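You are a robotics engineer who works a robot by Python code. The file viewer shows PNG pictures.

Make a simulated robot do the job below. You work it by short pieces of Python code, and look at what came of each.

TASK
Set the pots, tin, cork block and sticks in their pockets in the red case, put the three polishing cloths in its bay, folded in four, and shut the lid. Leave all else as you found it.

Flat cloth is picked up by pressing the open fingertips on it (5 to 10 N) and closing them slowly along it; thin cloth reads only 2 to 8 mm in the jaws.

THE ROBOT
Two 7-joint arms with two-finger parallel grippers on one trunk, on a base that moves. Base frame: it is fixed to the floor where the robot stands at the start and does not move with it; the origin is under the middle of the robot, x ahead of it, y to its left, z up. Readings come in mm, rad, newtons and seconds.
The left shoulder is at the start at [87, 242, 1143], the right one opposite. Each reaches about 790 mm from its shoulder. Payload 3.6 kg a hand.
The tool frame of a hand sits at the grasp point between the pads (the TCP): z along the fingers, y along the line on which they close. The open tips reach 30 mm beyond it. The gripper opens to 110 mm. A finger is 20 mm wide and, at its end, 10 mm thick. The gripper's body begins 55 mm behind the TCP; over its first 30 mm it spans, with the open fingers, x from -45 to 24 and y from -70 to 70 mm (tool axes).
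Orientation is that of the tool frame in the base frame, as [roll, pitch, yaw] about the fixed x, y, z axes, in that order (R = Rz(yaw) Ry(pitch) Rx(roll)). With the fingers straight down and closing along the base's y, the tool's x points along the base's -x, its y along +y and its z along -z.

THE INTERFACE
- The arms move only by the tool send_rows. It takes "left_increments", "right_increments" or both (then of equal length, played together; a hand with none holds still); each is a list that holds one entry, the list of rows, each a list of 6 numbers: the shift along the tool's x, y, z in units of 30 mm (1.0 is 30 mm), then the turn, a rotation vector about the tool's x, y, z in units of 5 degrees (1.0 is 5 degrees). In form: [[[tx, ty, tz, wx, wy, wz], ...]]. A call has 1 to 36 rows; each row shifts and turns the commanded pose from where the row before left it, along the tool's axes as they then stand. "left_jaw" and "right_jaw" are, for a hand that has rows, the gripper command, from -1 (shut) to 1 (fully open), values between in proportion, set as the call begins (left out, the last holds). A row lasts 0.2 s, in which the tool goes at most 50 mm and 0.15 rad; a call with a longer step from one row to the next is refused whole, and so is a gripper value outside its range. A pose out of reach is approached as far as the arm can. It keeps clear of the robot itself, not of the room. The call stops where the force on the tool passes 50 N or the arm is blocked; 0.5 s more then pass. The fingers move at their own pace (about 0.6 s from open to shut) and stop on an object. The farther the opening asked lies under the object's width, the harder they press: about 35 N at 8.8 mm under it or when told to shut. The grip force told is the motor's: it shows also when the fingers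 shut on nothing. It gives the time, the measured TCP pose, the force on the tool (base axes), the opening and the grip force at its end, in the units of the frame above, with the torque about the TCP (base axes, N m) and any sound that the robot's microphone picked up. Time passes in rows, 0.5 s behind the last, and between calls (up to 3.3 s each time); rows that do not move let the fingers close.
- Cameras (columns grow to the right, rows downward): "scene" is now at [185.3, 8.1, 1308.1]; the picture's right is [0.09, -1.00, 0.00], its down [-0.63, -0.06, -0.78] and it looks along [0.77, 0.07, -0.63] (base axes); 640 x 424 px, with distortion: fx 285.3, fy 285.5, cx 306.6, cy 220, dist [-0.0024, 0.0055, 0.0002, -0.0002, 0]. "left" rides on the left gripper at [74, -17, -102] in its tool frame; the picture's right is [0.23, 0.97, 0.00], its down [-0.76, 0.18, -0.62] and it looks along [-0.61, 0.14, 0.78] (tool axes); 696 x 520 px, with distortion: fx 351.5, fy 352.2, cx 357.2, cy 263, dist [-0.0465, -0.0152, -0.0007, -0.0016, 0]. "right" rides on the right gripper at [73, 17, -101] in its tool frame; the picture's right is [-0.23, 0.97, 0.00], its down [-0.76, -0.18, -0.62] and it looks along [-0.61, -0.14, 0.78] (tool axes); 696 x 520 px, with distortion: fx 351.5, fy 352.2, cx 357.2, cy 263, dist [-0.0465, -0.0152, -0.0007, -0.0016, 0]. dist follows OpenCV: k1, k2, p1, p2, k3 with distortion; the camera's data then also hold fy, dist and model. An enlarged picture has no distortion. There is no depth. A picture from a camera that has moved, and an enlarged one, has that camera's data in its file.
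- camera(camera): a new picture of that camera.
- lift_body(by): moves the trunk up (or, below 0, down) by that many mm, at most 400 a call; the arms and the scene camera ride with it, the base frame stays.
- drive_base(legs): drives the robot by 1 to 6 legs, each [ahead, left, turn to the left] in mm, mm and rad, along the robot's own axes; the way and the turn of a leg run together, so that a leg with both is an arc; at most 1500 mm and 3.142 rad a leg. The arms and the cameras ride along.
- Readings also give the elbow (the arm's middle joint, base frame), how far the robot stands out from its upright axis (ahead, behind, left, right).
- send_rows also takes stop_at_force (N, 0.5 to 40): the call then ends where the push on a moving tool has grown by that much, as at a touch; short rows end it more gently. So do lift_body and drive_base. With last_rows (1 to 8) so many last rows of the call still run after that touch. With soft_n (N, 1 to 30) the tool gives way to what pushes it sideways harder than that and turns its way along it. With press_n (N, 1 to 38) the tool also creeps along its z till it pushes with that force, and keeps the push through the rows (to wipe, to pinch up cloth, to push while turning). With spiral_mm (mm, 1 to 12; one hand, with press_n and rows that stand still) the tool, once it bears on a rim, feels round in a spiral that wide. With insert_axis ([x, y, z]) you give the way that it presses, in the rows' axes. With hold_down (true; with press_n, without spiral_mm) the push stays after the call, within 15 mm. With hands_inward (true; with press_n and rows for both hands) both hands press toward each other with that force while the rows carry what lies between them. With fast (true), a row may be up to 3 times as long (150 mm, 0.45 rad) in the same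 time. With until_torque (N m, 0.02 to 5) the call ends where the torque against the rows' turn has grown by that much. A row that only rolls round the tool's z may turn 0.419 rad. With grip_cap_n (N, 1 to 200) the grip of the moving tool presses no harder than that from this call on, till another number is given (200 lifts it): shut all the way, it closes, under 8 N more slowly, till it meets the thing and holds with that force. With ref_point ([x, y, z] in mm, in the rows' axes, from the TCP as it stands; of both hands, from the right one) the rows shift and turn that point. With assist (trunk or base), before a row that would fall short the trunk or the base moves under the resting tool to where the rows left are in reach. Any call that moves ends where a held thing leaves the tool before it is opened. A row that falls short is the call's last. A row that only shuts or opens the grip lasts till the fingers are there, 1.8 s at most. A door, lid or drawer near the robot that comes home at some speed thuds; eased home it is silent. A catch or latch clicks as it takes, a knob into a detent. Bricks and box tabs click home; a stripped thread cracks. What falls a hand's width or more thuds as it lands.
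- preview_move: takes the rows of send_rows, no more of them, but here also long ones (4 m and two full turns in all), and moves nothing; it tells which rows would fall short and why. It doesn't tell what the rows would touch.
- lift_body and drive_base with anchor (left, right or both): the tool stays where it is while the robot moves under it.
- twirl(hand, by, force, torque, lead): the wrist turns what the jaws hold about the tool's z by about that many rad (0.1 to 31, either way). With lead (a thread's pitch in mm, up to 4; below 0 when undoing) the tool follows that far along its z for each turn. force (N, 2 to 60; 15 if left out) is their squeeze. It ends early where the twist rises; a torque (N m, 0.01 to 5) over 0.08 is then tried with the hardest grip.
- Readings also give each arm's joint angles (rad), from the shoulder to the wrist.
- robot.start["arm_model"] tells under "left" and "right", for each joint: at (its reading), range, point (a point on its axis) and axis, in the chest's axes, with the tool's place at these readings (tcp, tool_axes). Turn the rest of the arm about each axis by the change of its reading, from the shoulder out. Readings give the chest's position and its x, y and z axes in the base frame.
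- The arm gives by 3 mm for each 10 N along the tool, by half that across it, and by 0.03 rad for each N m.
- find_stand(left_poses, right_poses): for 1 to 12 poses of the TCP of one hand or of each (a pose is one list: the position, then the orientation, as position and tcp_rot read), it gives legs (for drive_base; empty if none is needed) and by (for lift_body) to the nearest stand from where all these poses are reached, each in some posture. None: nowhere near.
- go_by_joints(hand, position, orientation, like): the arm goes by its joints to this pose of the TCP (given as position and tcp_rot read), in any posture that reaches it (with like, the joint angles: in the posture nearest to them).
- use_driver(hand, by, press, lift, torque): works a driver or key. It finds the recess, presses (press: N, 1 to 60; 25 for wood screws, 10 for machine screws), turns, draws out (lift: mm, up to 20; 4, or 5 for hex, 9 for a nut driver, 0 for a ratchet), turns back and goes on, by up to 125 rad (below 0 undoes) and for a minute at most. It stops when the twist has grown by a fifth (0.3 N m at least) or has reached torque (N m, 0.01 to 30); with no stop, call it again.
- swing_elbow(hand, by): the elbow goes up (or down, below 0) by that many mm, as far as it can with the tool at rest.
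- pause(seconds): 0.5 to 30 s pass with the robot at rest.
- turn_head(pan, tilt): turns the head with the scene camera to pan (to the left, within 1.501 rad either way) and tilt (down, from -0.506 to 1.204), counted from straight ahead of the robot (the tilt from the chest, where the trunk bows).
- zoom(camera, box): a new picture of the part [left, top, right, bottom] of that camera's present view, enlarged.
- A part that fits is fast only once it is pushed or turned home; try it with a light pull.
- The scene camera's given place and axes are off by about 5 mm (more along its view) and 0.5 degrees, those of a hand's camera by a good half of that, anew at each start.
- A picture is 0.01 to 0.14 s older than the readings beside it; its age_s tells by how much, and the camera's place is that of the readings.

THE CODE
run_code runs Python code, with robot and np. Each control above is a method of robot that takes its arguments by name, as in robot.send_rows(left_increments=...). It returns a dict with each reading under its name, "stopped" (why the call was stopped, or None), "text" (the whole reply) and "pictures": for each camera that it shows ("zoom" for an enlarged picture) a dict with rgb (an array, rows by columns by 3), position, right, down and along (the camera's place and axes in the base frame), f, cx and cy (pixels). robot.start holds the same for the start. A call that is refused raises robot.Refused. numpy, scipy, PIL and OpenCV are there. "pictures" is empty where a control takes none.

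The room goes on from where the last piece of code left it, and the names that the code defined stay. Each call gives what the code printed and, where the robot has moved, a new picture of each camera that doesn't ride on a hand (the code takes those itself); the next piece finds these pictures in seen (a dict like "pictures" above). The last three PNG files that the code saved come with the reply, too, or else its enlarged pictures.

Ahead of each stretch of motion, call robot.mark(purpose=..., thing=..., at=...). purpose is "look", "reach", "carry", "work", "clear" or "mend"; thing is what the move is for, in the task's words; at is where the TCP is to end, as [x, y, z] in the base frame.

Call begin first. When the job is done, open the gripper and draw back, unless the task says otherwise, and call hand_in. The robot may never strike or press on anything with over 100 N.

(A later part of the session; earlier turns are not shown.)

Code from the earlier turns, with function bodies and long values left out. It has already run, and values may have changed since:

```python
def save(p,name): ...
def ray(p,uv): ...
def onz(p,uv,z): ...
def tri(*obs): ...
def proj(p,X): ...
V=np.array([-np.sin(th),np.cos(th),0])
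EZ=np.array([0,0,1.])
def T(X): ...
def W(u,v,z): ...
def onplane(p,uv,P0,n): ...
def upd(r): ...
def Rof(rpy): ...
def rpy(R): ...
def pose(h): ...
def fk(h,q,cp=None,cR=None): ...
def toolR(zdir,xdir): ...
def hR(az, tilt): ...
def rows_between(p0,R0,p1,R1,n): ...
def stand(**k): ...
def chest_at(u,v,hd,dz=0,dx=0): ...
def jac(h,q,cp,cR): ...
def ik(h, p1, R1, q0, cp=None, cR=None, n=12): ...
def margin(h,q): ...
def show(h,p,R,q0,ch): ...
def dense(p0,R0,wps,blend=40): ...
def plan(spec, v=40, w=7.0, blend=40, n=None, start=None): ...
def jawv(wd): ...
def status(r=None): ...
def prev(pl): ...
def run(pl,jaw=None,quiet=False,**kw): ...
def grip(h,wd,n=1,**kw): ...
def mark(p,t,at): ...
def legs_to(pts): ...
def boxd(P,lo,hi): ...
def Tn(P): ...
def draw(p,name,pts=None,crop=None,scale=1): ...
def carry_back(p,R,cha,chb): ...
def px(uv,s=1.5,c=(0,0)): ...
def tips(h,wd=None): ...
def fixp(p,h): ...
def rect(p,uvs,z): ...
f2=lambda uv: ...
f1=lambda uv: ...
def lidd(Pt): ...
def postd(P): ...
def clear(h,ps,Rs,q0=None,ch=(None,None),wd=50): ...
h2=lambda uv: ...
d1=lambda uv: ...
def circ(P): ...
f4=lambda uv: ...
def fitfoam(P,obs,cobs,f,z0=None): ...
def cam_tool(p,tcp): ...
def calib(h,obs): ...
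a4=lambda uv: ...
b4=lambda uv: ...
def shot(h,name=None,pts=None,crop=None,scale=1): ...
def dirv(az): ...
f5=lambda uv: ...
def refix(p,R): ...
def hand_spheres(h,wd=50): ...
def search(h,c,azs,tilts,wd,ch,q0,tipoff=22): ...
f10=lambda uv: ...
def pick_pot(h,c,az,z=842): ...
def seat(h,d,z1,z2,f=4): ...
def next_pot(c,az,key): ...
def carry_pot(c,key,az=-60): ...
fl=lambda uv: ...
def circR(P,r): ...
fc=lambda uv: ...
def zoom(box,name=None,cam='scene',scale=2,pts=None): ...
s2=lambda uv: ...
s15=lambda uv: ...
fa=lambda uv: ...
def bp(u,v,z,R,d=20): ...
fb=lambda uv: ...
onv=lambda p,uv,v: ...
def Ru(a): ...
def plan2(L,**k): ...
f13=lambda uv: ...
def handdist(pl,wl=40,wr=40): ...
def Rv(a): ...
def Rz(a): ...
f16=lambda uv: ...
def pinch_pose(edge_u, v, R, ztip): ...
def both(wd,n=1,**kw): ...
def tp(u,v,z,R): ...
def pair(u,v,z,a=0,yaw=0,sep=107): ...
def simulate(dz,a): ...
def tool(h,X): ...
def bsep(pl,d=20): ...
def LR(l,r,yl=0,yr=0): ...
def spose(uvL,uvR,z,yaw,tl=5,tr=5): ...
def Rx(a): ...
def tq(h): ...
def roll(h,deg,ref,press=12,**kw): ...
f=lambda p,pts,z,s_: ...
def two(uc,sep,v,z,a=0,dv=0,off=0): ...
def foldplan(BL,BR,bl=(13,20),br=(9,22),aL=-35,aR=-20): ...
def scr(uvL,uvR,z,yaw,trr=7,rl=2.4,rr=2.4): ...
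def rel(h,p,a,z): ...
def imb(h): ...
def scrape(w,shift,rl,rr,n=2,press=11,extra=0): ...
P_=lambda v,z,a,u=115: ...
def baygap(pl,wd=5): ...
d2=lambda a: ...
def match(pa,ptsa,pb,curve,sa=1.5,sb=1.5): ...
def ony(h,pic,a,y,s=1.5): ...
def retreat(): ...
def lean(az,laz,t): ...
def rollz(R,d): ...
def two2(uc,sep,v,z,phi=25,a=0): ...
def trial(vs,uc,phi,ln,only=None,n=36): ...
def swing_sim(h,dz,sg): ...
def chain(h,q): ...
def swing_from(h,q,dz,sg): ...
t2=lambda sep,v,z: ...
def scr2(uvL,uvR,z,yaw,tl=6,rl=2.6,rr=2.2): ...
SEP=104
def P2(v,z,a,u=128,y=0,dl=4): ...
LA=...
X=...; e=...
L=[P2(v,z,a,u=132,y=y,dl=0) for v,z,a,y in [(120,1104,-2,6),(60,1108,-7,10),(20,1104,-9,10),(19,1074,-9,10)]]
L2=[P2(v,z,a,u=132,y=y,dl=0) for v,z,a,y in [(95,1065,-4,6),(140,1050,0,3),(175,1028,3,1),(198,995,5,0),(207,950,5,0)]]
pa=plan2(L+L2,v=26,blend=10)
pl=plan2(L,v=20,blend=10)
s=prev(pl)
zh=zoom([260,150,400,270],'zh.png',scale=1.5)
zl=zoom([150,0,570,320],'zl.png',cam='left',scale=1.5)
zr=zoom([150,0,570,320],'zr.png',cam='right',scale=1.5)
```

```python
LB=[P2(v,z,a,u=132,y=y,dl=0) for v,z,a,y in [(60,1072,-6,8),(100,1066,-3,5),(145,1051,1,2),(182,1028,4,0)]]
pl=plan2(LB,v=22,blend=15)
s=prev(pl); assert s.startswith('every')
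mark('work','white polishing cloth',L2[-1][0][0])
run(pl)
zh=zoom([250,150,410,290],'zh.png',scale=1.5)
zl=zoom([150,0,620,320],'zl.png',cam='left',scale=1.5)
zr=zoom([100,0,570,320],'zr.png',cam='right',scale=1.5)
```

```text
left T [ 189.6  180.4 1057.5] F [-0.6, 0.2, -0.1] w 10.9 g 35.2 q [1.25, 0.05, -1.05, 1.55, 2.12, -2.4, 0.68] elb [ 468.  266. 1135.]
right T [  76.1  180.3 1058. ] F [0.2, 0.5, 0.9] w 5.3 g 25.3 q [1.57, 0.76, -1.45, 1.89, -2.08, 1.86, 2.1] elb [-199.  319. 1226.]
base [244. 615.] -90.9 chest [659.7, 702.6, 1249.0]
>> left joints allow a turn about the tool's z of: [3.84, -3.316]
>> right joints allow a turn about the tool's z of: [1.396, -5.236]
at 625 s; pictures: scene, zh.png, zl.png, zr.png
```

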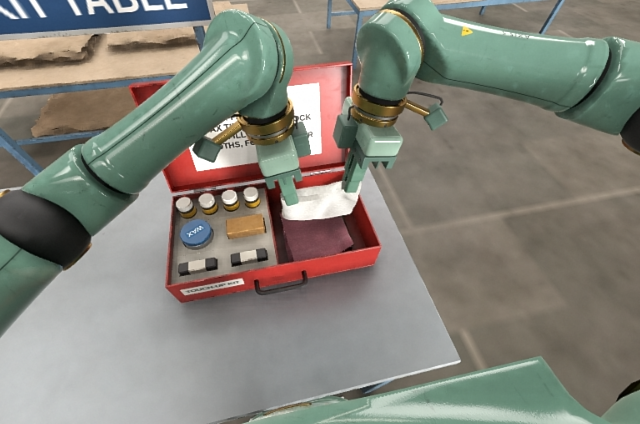

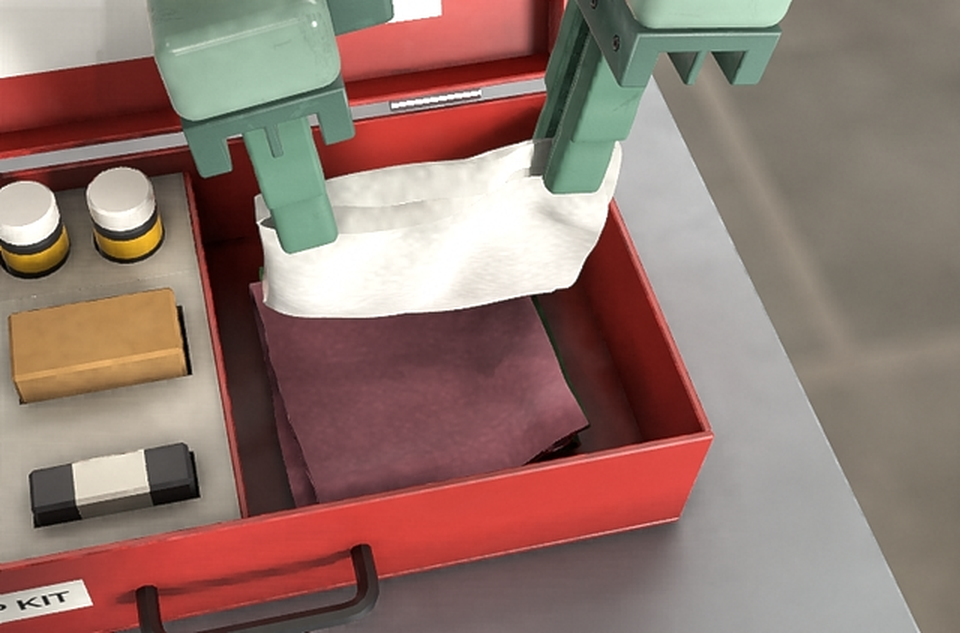

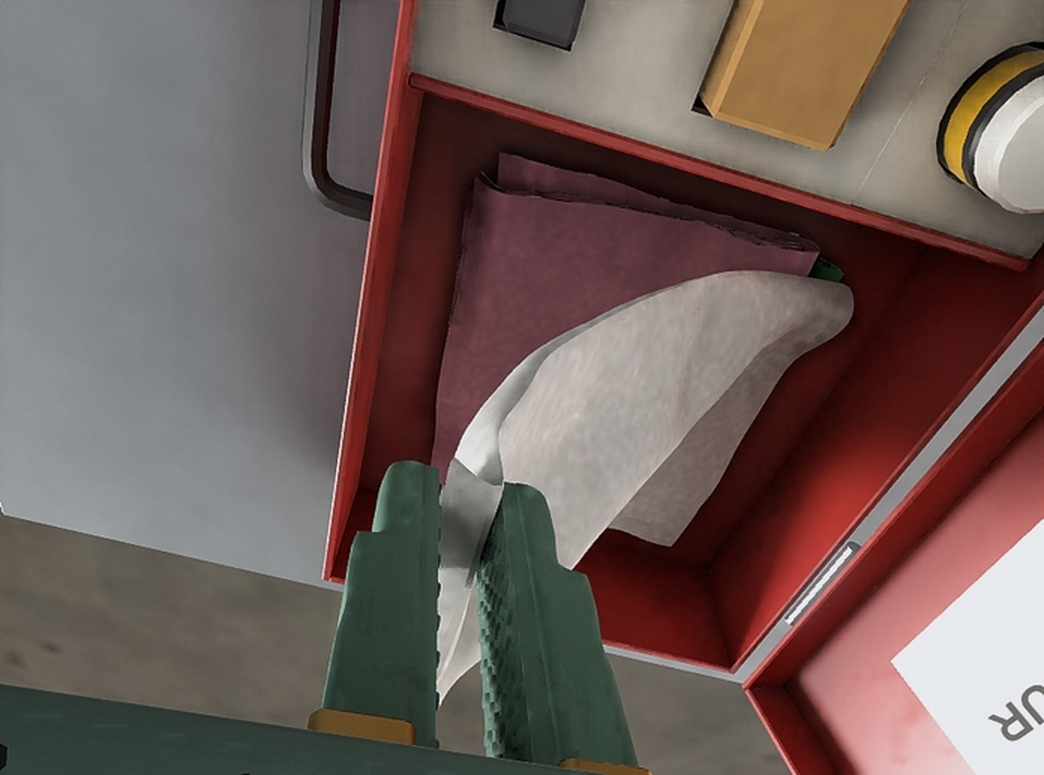

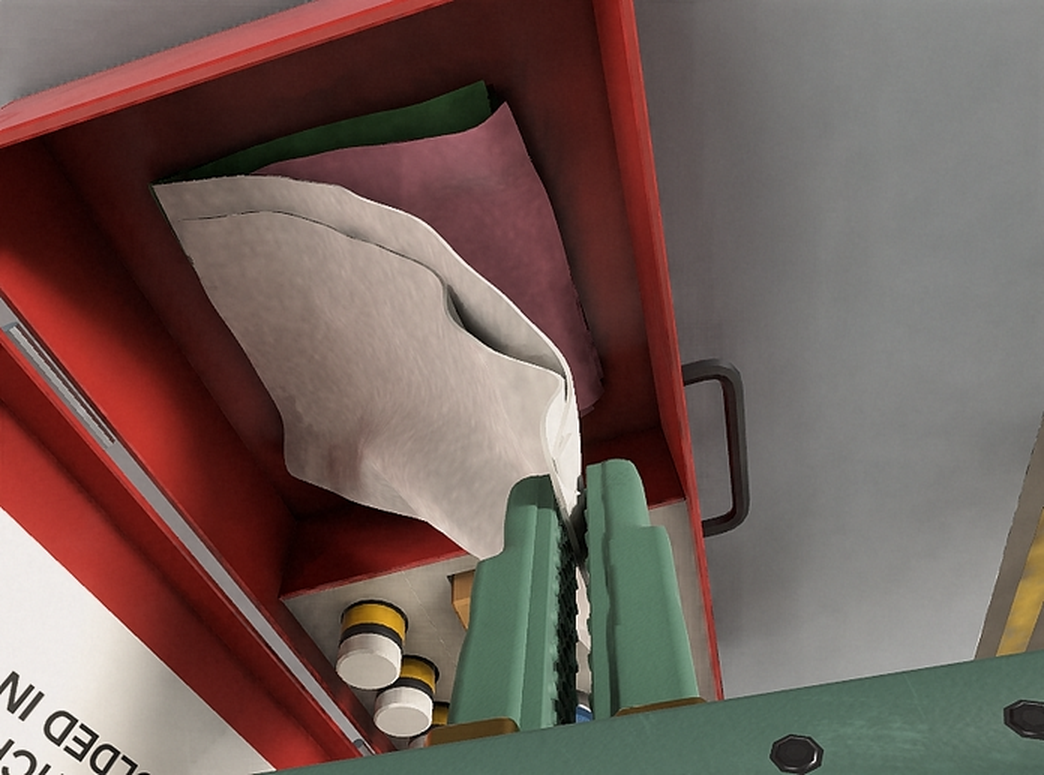

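```python
LB=[P2(v,z,a,u=130,y=y,dl=0) for v,z,a,y in [(197,995,5,0),(197,950,5,0)]]
pl=plan2(LB,v=22,blend=15)
s=prev(pl); assert s.startswith('every')
run(pl)
zl=zoom([150,0,660,320],'zl.png',cam='left',scale=1.5)
zr=zoom([40,0,570,320],'zr.png',cam='right',scale=1.5)
zh=zoom([250,170,410,290],'zh.png',scale=1.5)
```

```text
left T [186.3 193.8 979.3] F [-0.5, 0.2, 0.4] w 10.9 g 35.0 q [1.04, 0.04, -1.04, 1.55, 1.87, -2.33, 0.54] elb [ 463.  297. 1076.]
right T [ 72.7 193.5 978.9] F [-0.3, 0.7, 0.7] w 5.3 g 24.9 q [1.39, 0.78, -1.49, 1.9, -2.16, 1.71, 2.16] elb [-203.  330. 1184.]
base [244. 615.] -90.9 chest [659.5, 702.6, 1249.3]
>> left joints allow a turn about the tool's z of: [3.665, -2.618]
>> right joints allow a turn about the tool's z of: [1.222, -5.236]
at 627 s; pictures: scene, zl.png, zr.png, zh.png
```

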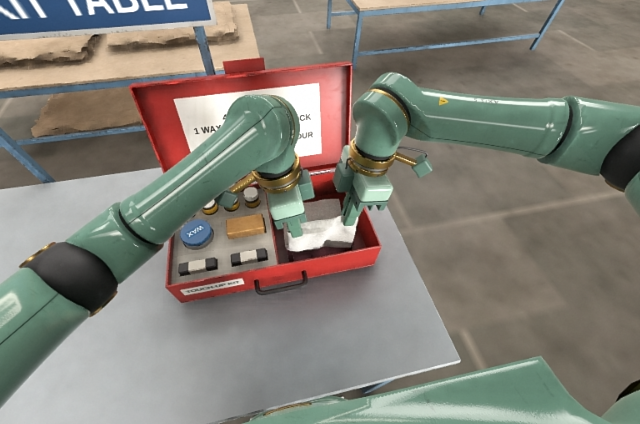

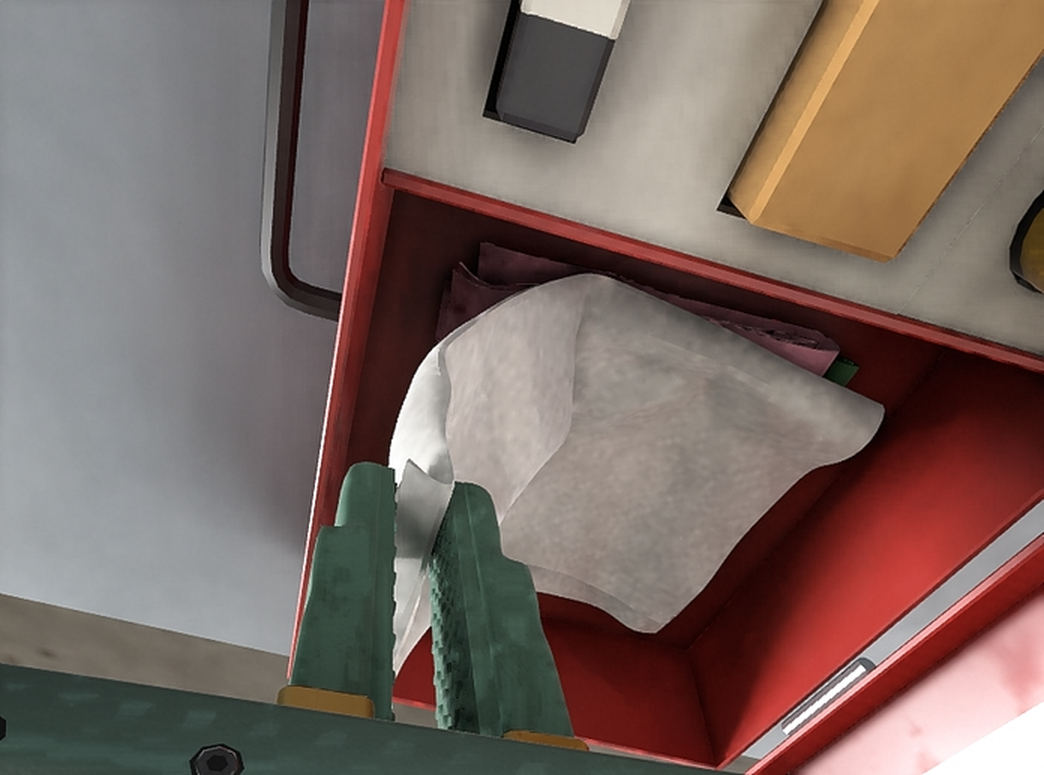

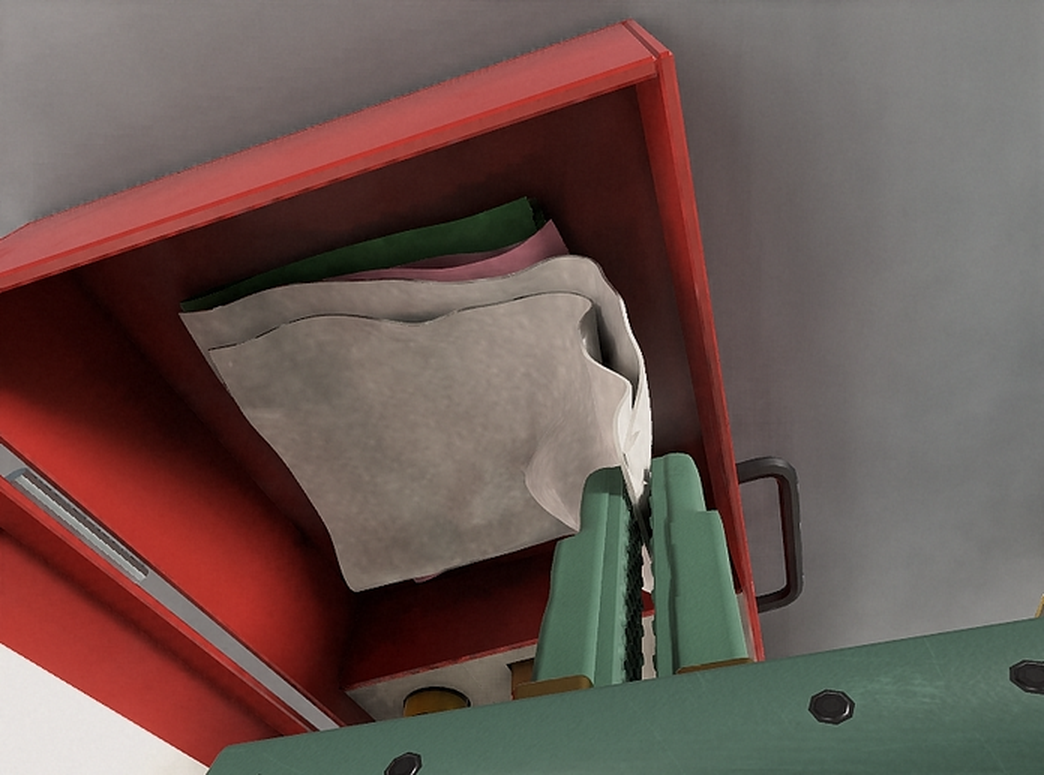

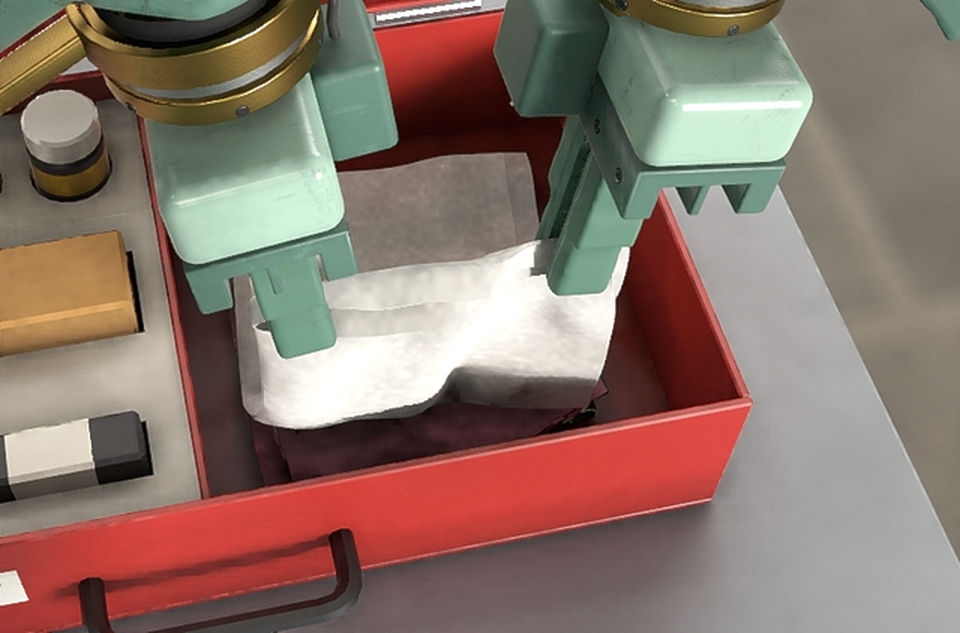

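```python
X,e=tri((zh,px((527,153))),(zr,px((179,313)))); print('open low',T(X).round(),e)
X,e=tri((zh,px((503,153))),(zr,px((209,350)))); print('open up',T(X).round(),e)
X,e=tri((zl,px((884,408))),(zr,px((355,591)))); print('crease',T(X).round(),e)
print('back edge',f(zr,[(240,410),(290,470),(325,535)],822,1.5),f(zl,[(820,465),(760,520),(710,590),(655,632)],822,1.5))
print('crease side',f(zl,[(610,278),(700,315),(800,368)],830,1.5),'open side',f(zr,[(300,284),(450,281),(560,256)],826,1.5),f(zr,[(310,317),(420,322),(550,292)],830,1.5))
```

```text
open low [ 42.  40. 818.] [1.4, 1.4]
open up [ 55.  43. 825.] [2.2, 2.2]
crease [188.  26. 824.] [0.1, 0.1]
back edge [[80, 38], [112, 39], [150, 32]] [[159, 30], [127, 35], [82, 32], [45, 42]]
crease side [[206, 145], [203, 110], [195, 68]] open side [[42, 92], [55, 143], [58, 185]] [[52, 91], [64, 127], [67, 177]]
at 627 s; pictures: none, as the robot has not moved
```

```python
for a in (0,4,8):
    LF=[pair(u,v,z,aa,y,SEP) for u,v,z,aa,y in [(130,152,930,5,-1),(128,108,898,a,-3),(126,82,871,a,-5),(125,71,851,a,-5)]]
    pl=plan2(LF,v=22,blend=15); print(a,prev(pl),baygap(pl,32))
    for h in pl: print(np.round(clear(h,pl[h]['p'],pl[h]['R'],wd=32),2))
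```

```text
0 every row is in reach [29, 44]
left lid/hand 20 lid/arm 68 case -30 table 54 post 217 | J2 margin 0.16 err 0
[ 1.13 -0.24 -0.92  0.6   1.3  -1.7  -0.46]
right lid/hand 33 lid/arm 83 case -30 table 54 post 300 | J4 margin 0.61 err 0
[ 1.27  0.51 -1.49  1.27 -2.19  1.47  1.97]
4 every row is in reach [29, 41]
left lid/hand 13 lid/arm 55 case -31 table 53 post 203 | J2 margin 0.02 err 1
[ 1.27 -0.38 -0.89  0.19  1.35 -1.6  -0.66]
right lid/hand 25 lid/arm 68 case -31 table 53 post 289 | J4 margin 0.61 err 0
[ 1.28  0.47 -1.5   1.17 -2.13  1.53  1.88]
8 left hand would fall short: row 8, 9 (row 8: joint 2 at its end (1 is at the shoulder); short by 9.0 mm and 0.0 rad; the last pose is in reach with the trunk moved by -150.0 mm; with assist the robot looks for a place from which the rows are in reach) [28, 38]
left lid/hand 6 lid/arm 56 case -33 table 51 post 189 | J2 margin 0.01 err 21
[ 1.27 -0.4  -0.71  0.16  1.2  -1.67 -0.66]
right lid/hand 18 lid/arm 53 case -33 table 51 post 279 | J4 margin 0.61 err 0
[ 1.3   0.43 -1.51  1.06 -2.08  1.59  1.8 ]
at 627 s; pictures: scene
```

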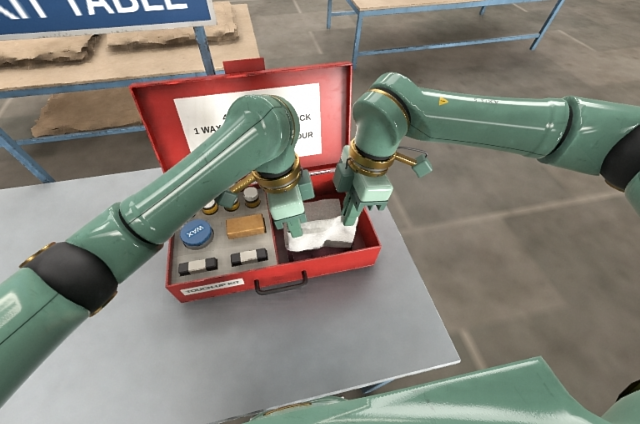

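```python
def P3(u,v,z,aL,aR,y): return (pair(u,v,z,aL,y,SEP)[0],pair(u,v,z,aR,y,SEP)[1])
LF=[P3(*x) for x in [(130,152,930,4,5,-1),(128,108,898,2,5,-3),(126,82,871,0,4,-5),(125,71,851,0,4,-5)]]
pl=plan2(LF,v=22,blend=15); s=prev(pl); print(s,handdist(pl,32,32)); assert s.startswith('every')
mark('work','white polishing cloth',LF[-1][0][0])
run(pl)
zl=zoom([100,0,600,320],'zl.png',cam='left',scale=1.5)
zr=zoom([100,0,600,320],'zr.png',cam='right',scale=1.5)
zh=zoom([250,160,410,280],'zh.png',scale=1.5)
```

```text
every row is in reach 42
left T [181.3  65.7 880.8] F [-0.7, 0.4, 0.3] w 10.6 g 34.8 q [1.13, -0.24, -0.91, 0.6, 1.3, -1.7, -0.46] elb [ 380.  295. 1110.]
right T [ 67.8  74.2 880.9] F [-0.3, 0.9, 0.5] w 5.3 g 24.2 q [1.28, 0.48, -1.5, 1.18, -2.14, 1.53, 1.89] elb [-123.  294. 1141.]
base [244. 615.] -90.9 chest [659.5, 702.5, 1249.2]
>> left joints allow a turn about the tool's z of: [2.443, -3.491]
>> right joints allow a turn about the tool's z of: [1.396, -4.887]
at 629 s; pictures: scene, zl.png, zr.png, zh.png
```

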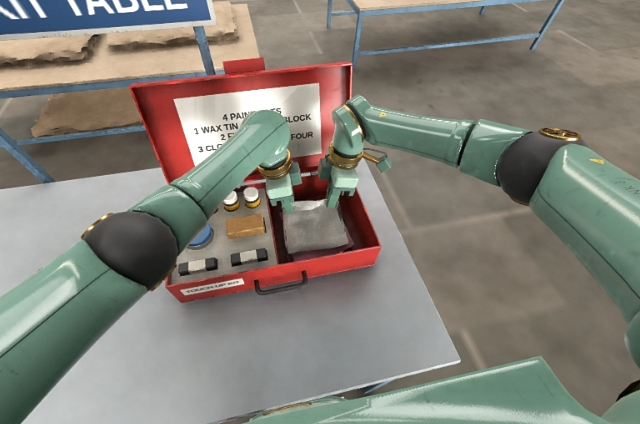

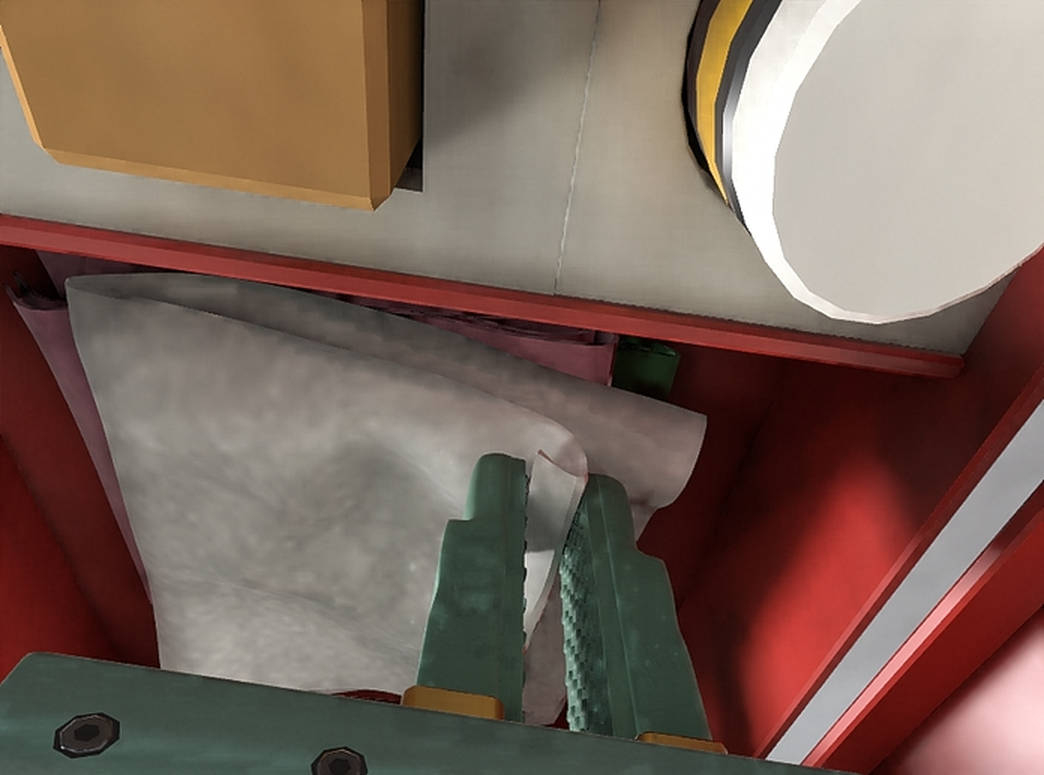

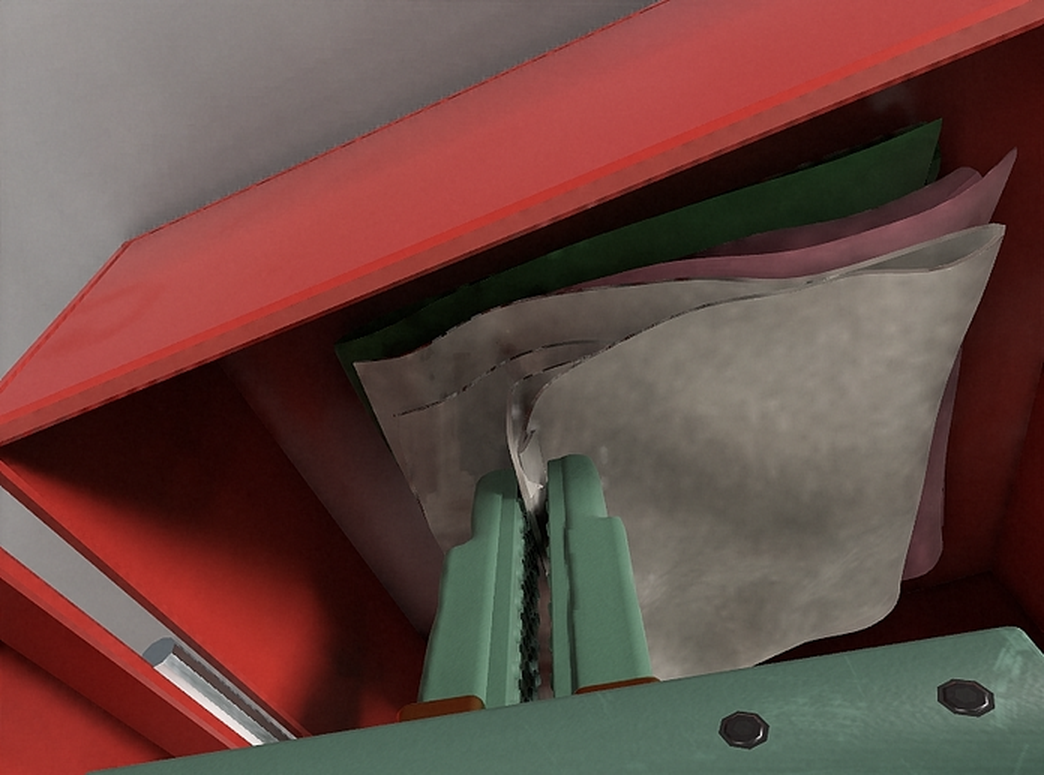

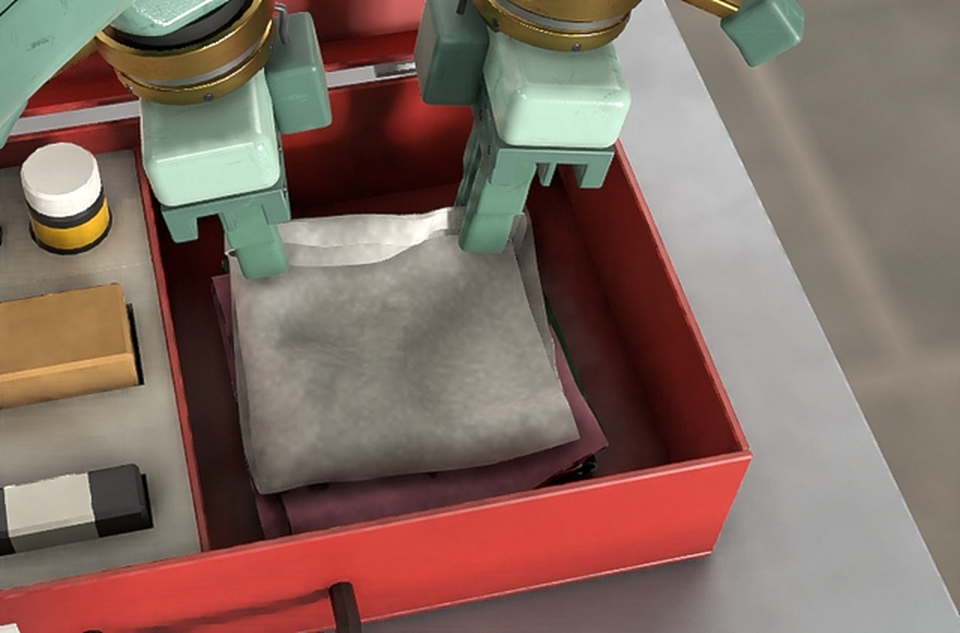

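```python
w={}
for h,end in (('left',(W(400,280,1040),hR(-150,15))),('right',(W(20,190,1130),hR(-335,8)))):
    p,R=pose(h); w[h]=[(p+EZ*42,R),(p+EZ*115+V*35,R),end]
pl=plan(w,v=34,blend=18)
s=prev(pl); print(s,baygap(pl,34),handdist(pl,34,34))
for h in pl: clear(h,pl[h]['p'],pl[h]['R'],wd=34)
assert s.startswith('every')
mark('clear','white polishing cloth',w['left'][-1][0])
both(34,1)
run(pl)
zh=zoom([255,175,395,290],'zh.png',scale=2)
zr=zoom([0,0,696,400],'zr.png',cam='right',scale=1.5)
```

```text
every row is in reach [29, 40] 42
left lid/hand 20 lid/arm 67 case -30 table 54 post 211 | J4 margin 0.06 err 0
right lid/hand 26 lid/arm 68 case -31 table 53 post 284 | J4 margin 0.58 err 0
left T [ 400.1  280.8 1040. ] F [-1.0, -0.2, 0.4] w 33.7 g 0.1 q [0.88, 0.83, -0.81, 2.47, 2.03, -2.22, 1.1] elb [ 695.  382. 1103.]
right T [  20.   190.8 1129.5] F [0.1, 0.7, 1.0] w 34.3 g 0.0 q [1.78, 0.91, -1.48, 1.93, -1.99, 2.0, 1.51] elb [-234.  351. 1274.]
base [244. 615.] -90.9 chest [660.0, 703.1, 1250.1]
>> left joints allow a turn about the tool's z of: [4.363, -1.92]
>> right joints allow a turn about the tool's z of: [1.92, -4.538]
at 633 s; pictures: scene, zh.png, zr.png
```

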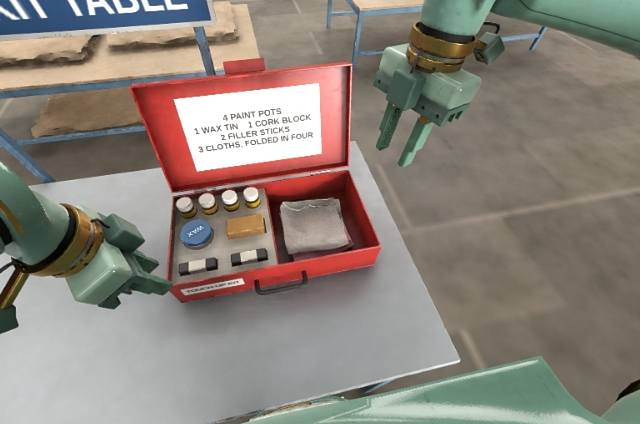

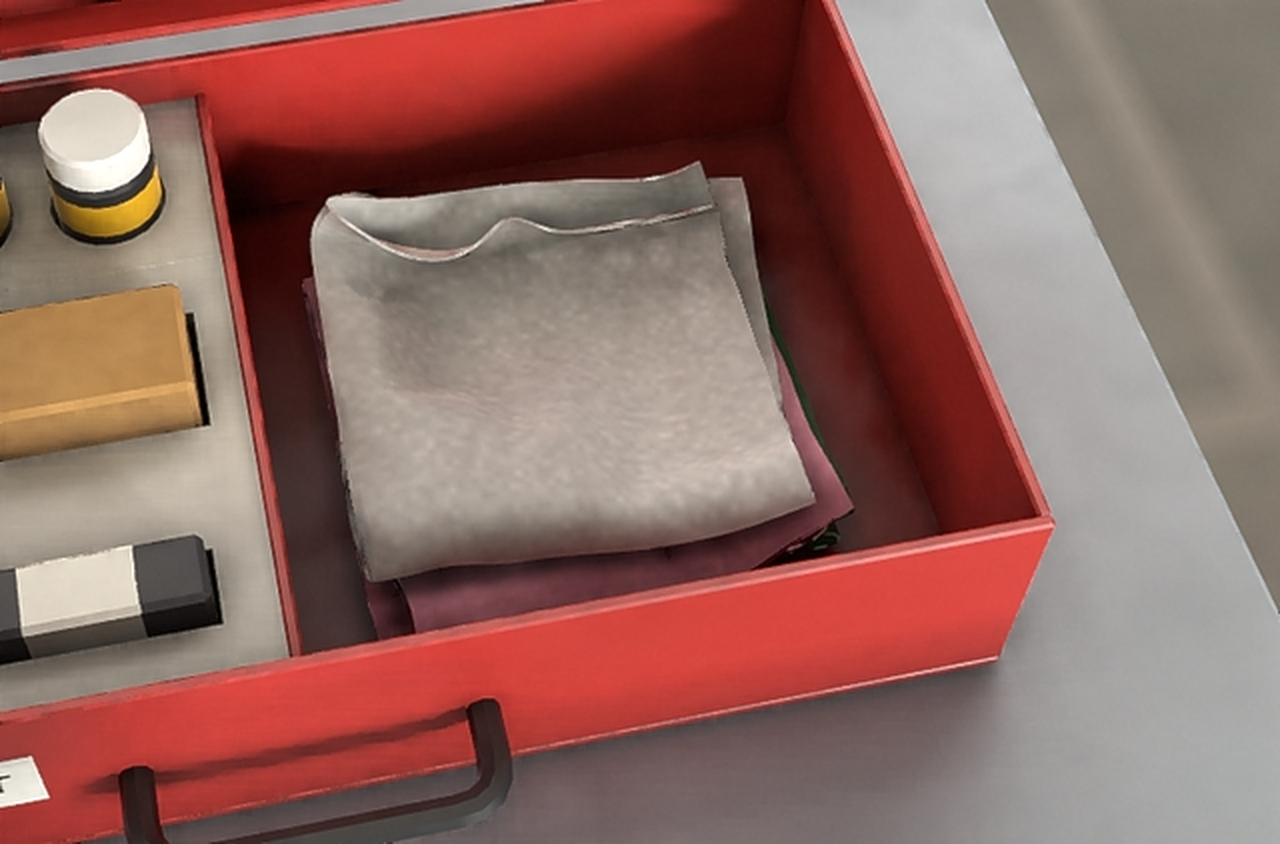

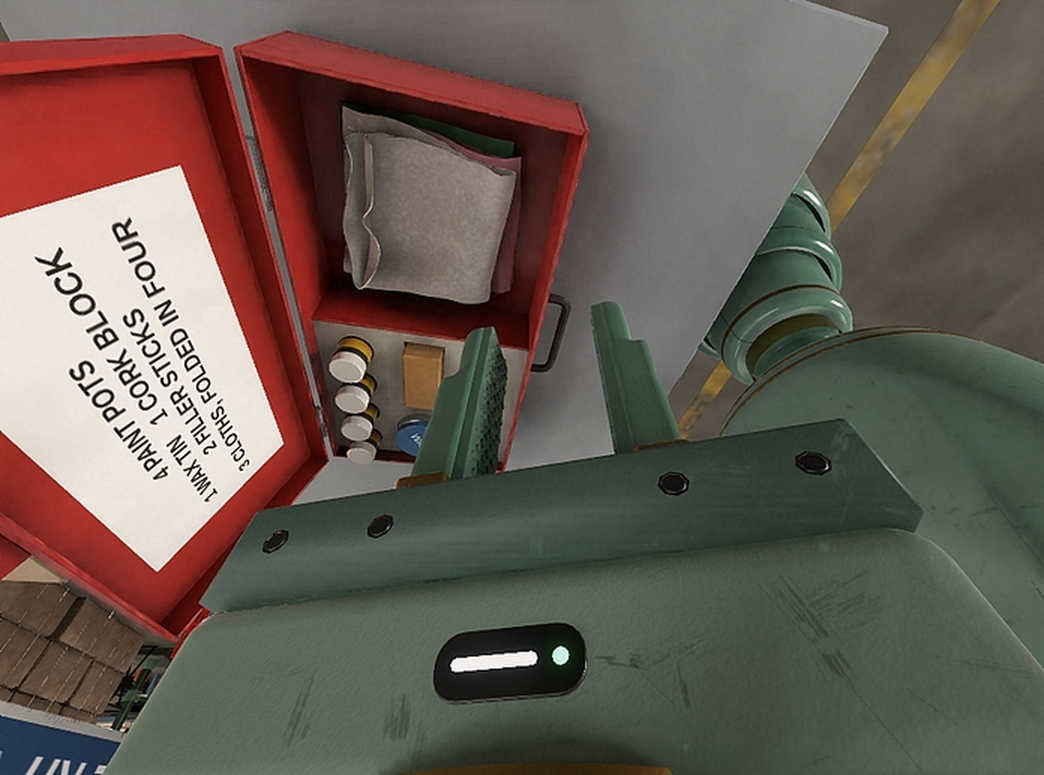

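```python
zh=zoom([272,188,352,240],'zh.png',scale=2)
zr=zoom([200,35,370,195],'zr.png',cam='right',scale=1.5)
```

```text
at 633 s; pictures: zh.png, zr.png
```

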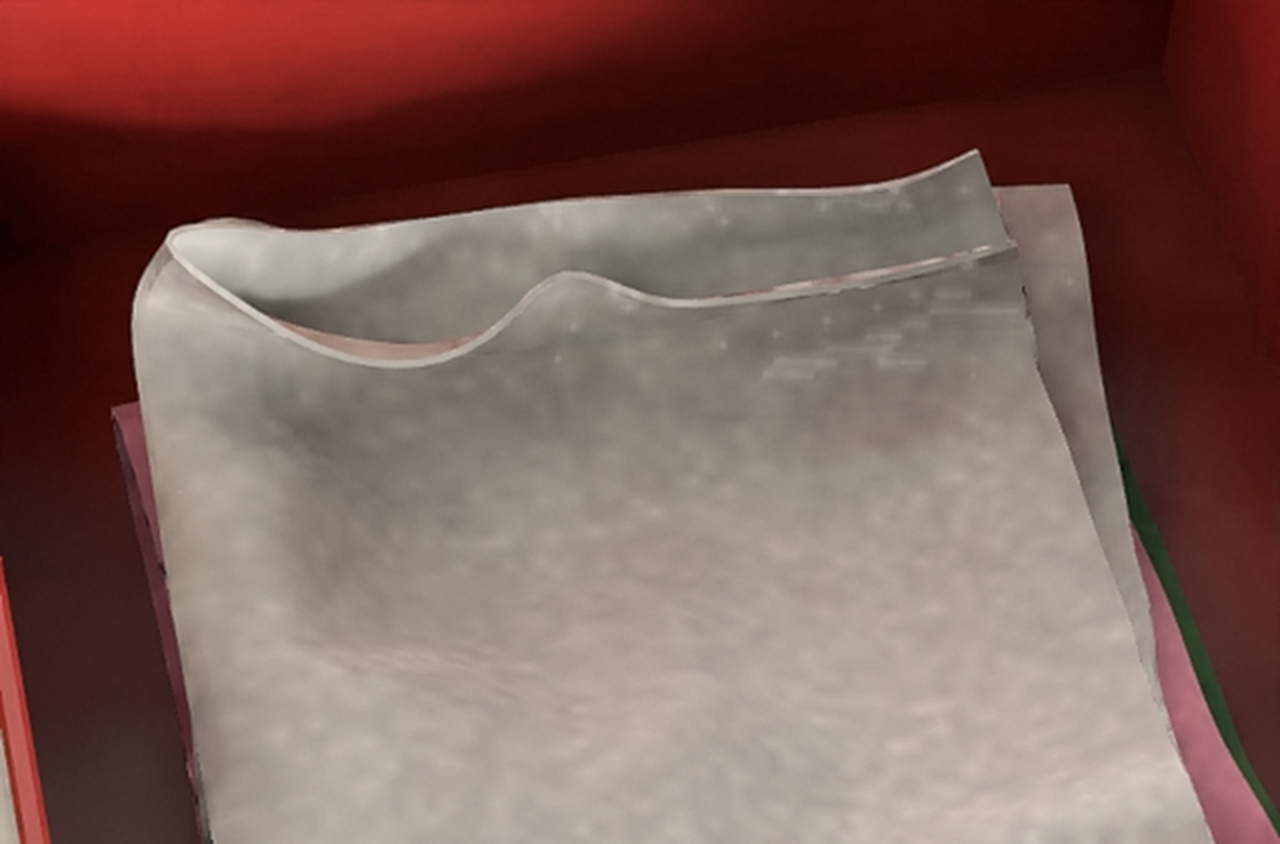

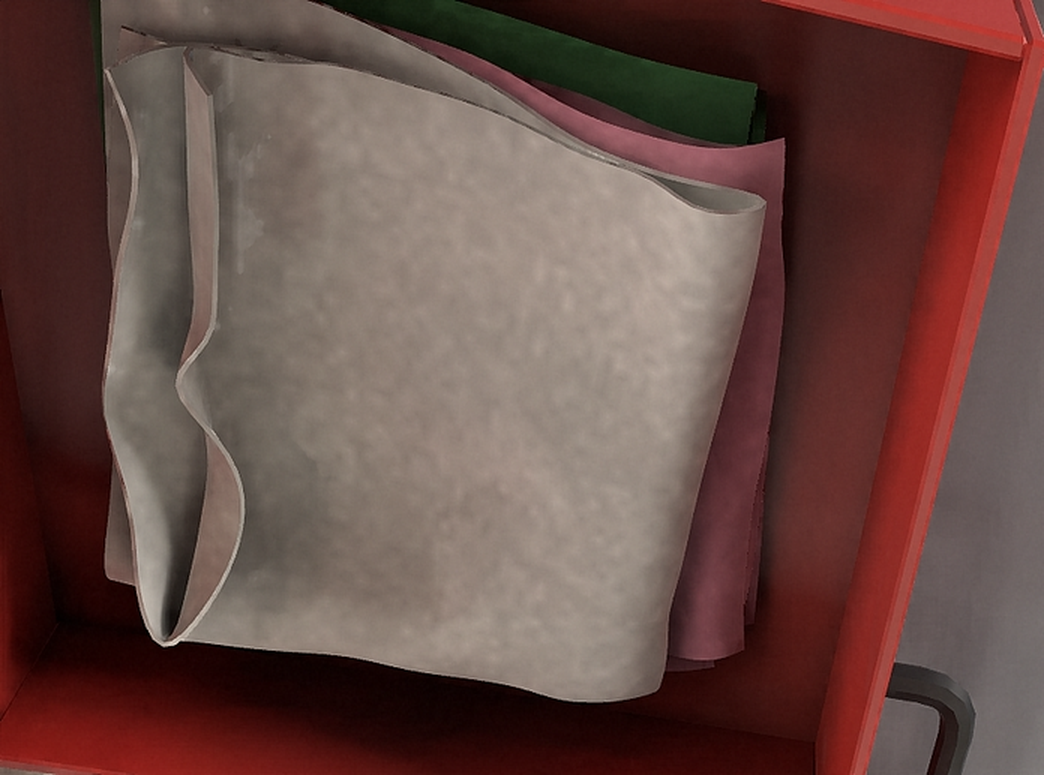

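```python
for nm,a,b in [('2nd layer corner',(977,151),(107,68)),('top corner',(1016,246),(211,96)),('crease end',(170,238),(165,643)),('notch',(572,274),(179,381)),('bulge',(400,365),(241,510))]:
    X,e=tri((zh,px(a,2)),(zr,px(b))); print(nm,T(X).round(),e)
for X,e in match(zh,[(260,315),(330,353),(470,350),(680,303),(850,285)],zr,[(211,96),(216,200),(215,320),(179,381),(200,420),(241,490),(232,560),(200,615),(165,643)],2,1.5): print('top edge',T(X).round(),e)
for X,e in match(zh,[(300,230),(500,210),(700,190),(880,183)],zr,[(107,68),(130,130),(136,190),(116,290),(105,400),(130,490),(138,590),(165,643)],2,1.5): print('2nd edge',T(X).round(),e)
for X,e in match(zh,[(1024,300),(1040,390),(1085,510),(1150,690)],zr,[(190,48),(250,58),(340,68),(450,100),(560,140),(660,180),(720,212),(765,205)],2,1.5): print('open side',T(X).round(),e)
for X,e in match(zh,[(135,330),(150,480),(175,650),(200,800)],zr,[(180,640),(280,652),(370,660),(480,682),(580,700),(655,692)],2,1.5): print('crease side',T(X).round(),e)
```

```text
2nd layer corner [ 59.  43. 834.] [2.1, 2.1]
top corner [ 59.  65. 837.] [1.8, 1.8]
crease end [188.  46. 847.] [3.0, 3.0]
notch [126.  50. 828.] [2.5, 2.5]
bulge [156.  63. 830.] [2.4, 2.4]
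top edge [178.  57. 843.] [0.1, 0.1]
top edge [168.  62. 837.] [0.1, 0.1]
top edge [147.  67. 839.] [0.0, 0.0]
top edge [112.  59. 832.] [0.1, 0.1]
top edge [ 87.  65. 836.] [0.1, 0.1]
2nd edge [169.  42. 843.] [0.1, 0.1]
2nd edge [137.  38. 836.] [0.0, 0.0]
2nd edge [106.  42. 838.] [0.1, 0.1]
2nd edge [ 78.  50. 842.] [0.2, 0.2]
open side [ 55.  59. 817.] [0.0, 0.0]
open side [ 56.  73. 811.] [0.1, 0.1]
open side [ 55.  96. 810.] [0.1, 0.1]
open side [ 57. 135. 817.] [0.1, 0.1]
crease side [196.  46. 830.] [0.8, 0.8]
crease side [198.  69. 823.] [0.2, 0.2]
crease side [199.  98. 818.] [0.0, 0.0]
crease side [200. 126. 819.] [0.1, 0.1]
at 633 s; pictures: none, as the robot has not moved
```

```python
Rs=hR(-270,-22)
def low(u,v,z): return (W(u,v,z)-Rs@np.array([-10,0,30]),Rs)
wr=[low(112,105,905),low(115,95,862)]
st_=[low(115,88,832),low(115,62,828),low(115,46,828)]
pa=plan({'right':wr+st_},v=30,blend=10); print(prev(pa),baygap(pa,76)); print(np.round(clear('right',pa['right']['p'],pa['right']['R'],wd=76),2))
pl=plan({'right':wr},v=36,blend=25)
s=prev(pl); assert s.startswith('every')
zr0=zr
mark('work','white polishing cloth',st_[-1][0])
run(pl,jaw={'right':76})
zr=zoom([120,0,600,330],'zr.png',cam='right',scale=1.5)
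zh=zoom([262,178,372,250],'zh.png',scale=1.5)
```

```text
every row is in reach [29]
right lid/hand 24 lid/arm 111 case -48 table 34 post 259 | J5 margin 0.26 err 0
[ 1.36  0.38 -1.81  1.34 -2.5   1.18  0.89]
left T [ 400.3  280.8 1039.3] F [-0.8, 0.4, 0.1] w 33.7 g 0.0 q [0.88, 0.83, -0.81, 2.46, 2.03, -2.22, 1.1] elb [ 695.  382. 1103.]
right T [114.3  96.8 893.4] F [-0.4, 0.2, 0.2] w 76.6 g 0.0 q [1.45, 0.49, -1.85, 1.66, -2.59, 1.32, 1.02] elb [-127.  284. 1177.]
base [244. 615.] -90.9 chest [660.0, 702.8, 1249.8]
>> right joints allow a turn about the tool's z of: [2.269, -4.538]
at 636 s; pictures: scene, zr.png, zh.png
```

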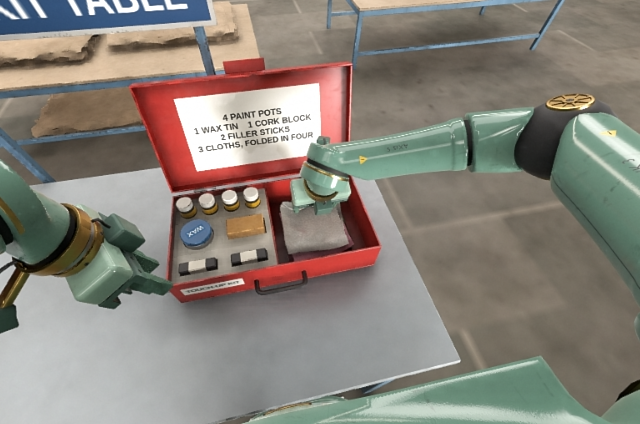

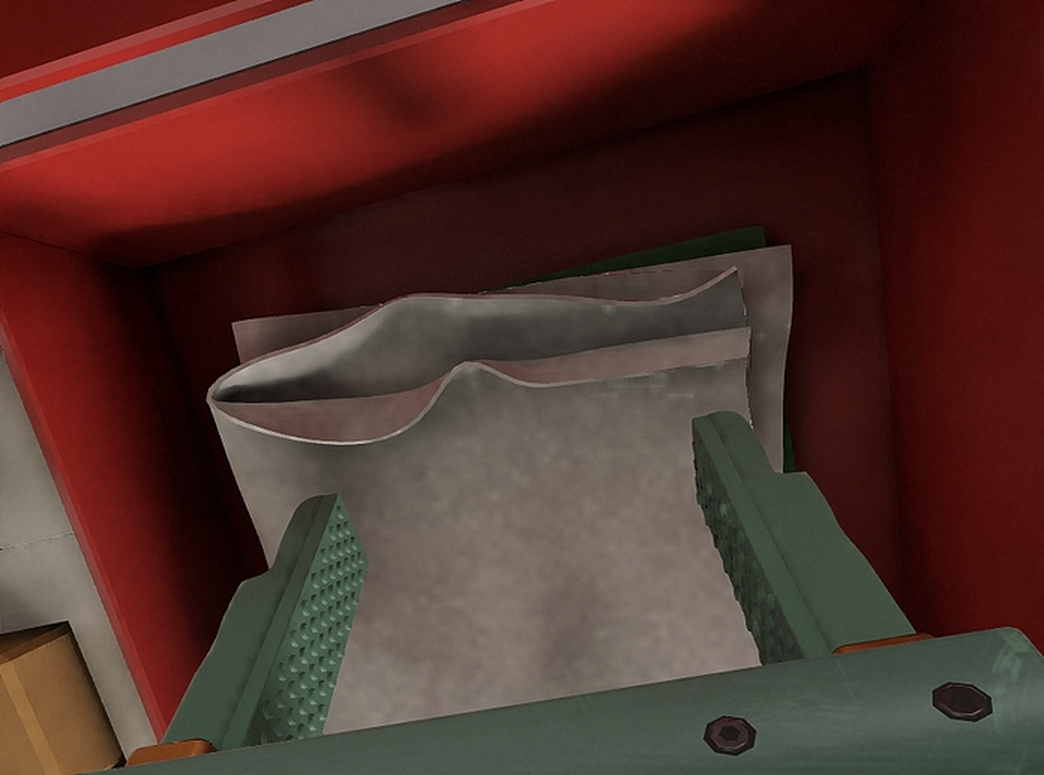

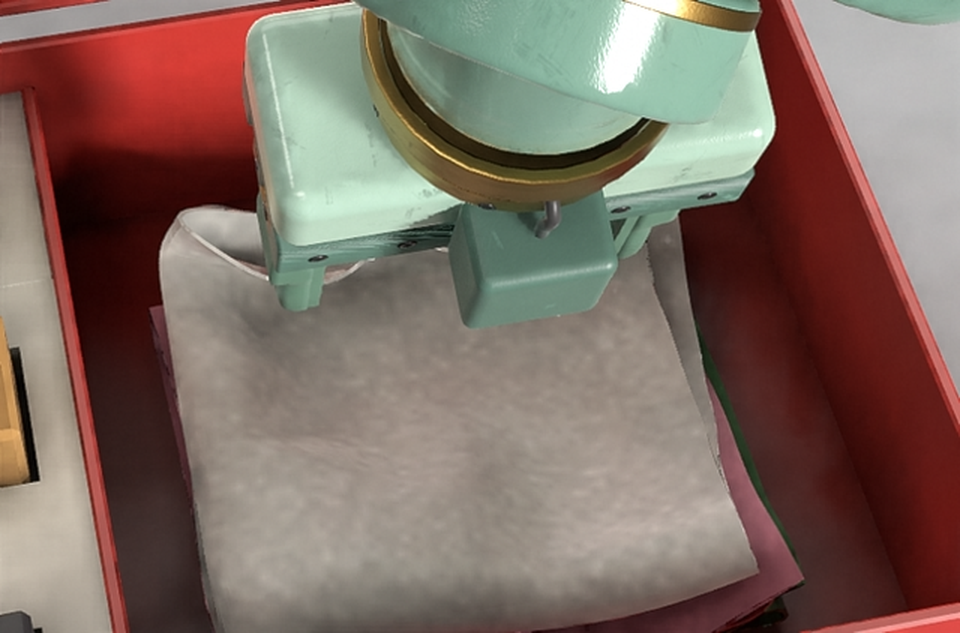

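```python
for nm,a,b in [('2nd corner',(107,68),(736,267)),('top corner',(211,96),(750,357)),('root',(187,50),(750,327)),('crease end',(165,643),(209,398)),('notch',(179,381),(468,364)),('lowest crease corner',(105,578),(232,323))]:
    X,e=tri((zr0,px(a)),(zr,px(b))); print(nm,T(X).round(1),e)
for X,e in match(zr0,[(241,500),(225,570),(215,300),(215,180)],zr,[(209,398),(260,428),(330,443),(400,432),(440,390),(468,364),(530,385),(620,375),(750,357)]): print('top edge',T(X).round(1),e)
for X,e in match(zr0,[(250,58),(340,68)],zr,[(750,357),(746,400),(748,450),(755,520)]): print('side',T(X).round(1),e)
for X,e in match(zr0,[(230,647),(300,654),(370,660)],zr,[(209,398),(225,450),(245,510),(268,565)]): print('crease side',T(X).round(1),e)
```

```text
2nd corner [ 56.4  46.7 837.7] [0.5, 0.5]
top corner [ 56.3  67.4 840.5] [0.1, 0.1]
root [ 52.6  60.2 828.4] [0.4, 0.4]
crease end [184.5  49.3 848.8] [0.3, 0.3]
notch [123.1  53.7 831.3] [0.6, 0.6]
lowest crease corner [181.4  30.3 829.2] [1.0, 1.0]
top edge [149.   66.6 834.2] [0.1, 0.1]
top edge [162.1  64.6 845.9] [0.0, 0.0]
top edge [101.2  63.3 833.1] [0.1, 0.1]
top edge [ 73.6  66.1 837.5] [0.1, 0.1]
side [ 53.   71.1 822.8] [0.1, 0.1]
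side [ 53.4  88.1 814.7] [0.1, 0.1]
crease side [192.4  61.1 833.6] [0.0, 0.0]
crease side [196.3  77.3 825.5] [0.0, 0.0]
crease side [195.1  95.8 824.6] [0.0, 0.0]
at 636 s; pictures: none, as the robot has not moved
```

```python
st_=[low(114,93,826),low(114,70,824),low(114,48,824)]
pl=plan({'right':st_},v=12,blend=6); s=prev(pl); assert s.startswith('every')
clear('right',pl['right']['p'],pl['right']['R'],wd=76)
r=run(pl)
zr=zoom([120,0,600,330],'zr1.png',cam='right',scale=1)
pl=plan({'right':[low(114,47,850),low(112,85,905)]},v=25,blend=12); s=prev(pl); assert s.startswith('every')
mark('clear','white polishing cloth',pl['right']['p'][-1])
run(pl)
zr=zoom([120,0,600,330],'zr.png',cam='right',scale=1.5)
```

```text
right lid/hand 24 lid/arm 112 case -49 table 30 post 261 | J5 margin 0.25 err 0
left T [ 400.3  280.7 1039.2] F [-0.7, 0.3, 0.1] w 33.7 g 0.0 q [0.88, 0.83, -0.81, 2.46, 2.03, -2.22, 1.1] elb [ 695.  382. 1103.]
right T [114.3  50.1 855.8] F [-0.7, 0.6, 0.1] w 76.6 g 0.1 q [1.36, 0.39, -1.81, 1.35, -2.5, 1.18, 0.9] elb [ -97.  281. 1150.]
base [244. 615.] -90.9 chest [660.2, 702.7, 1249.8]
>> right joints allow a turn about the tool's z of: [2.443, -4.363]
left T [ 400.2  280.8 1039.1] F [-0.8, 0.3, 0.2] w 33.7 g 0.0 q [0.88, 0.83, -0.81, 2.46, 2.03, -2.22, 1.1] elb [ 695.  382. 1103.]
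right T [111.9  86.9 935.9] F [-0.7, 0.3, 0.0] w 76.6 g 0.0 q [1.54, 0.51, -1.83, 1.7, -2.51, 1.36, 0.98] elb [-134.  282. 1204.]
base [244. 615.] -90.9 chest [660.1, 702.7, 1249.9]
>> right joints allow a turn about the tool's z of: [2.269, -4.363]
at 640 s; pictures: scene, zr1.png, zr.png
```

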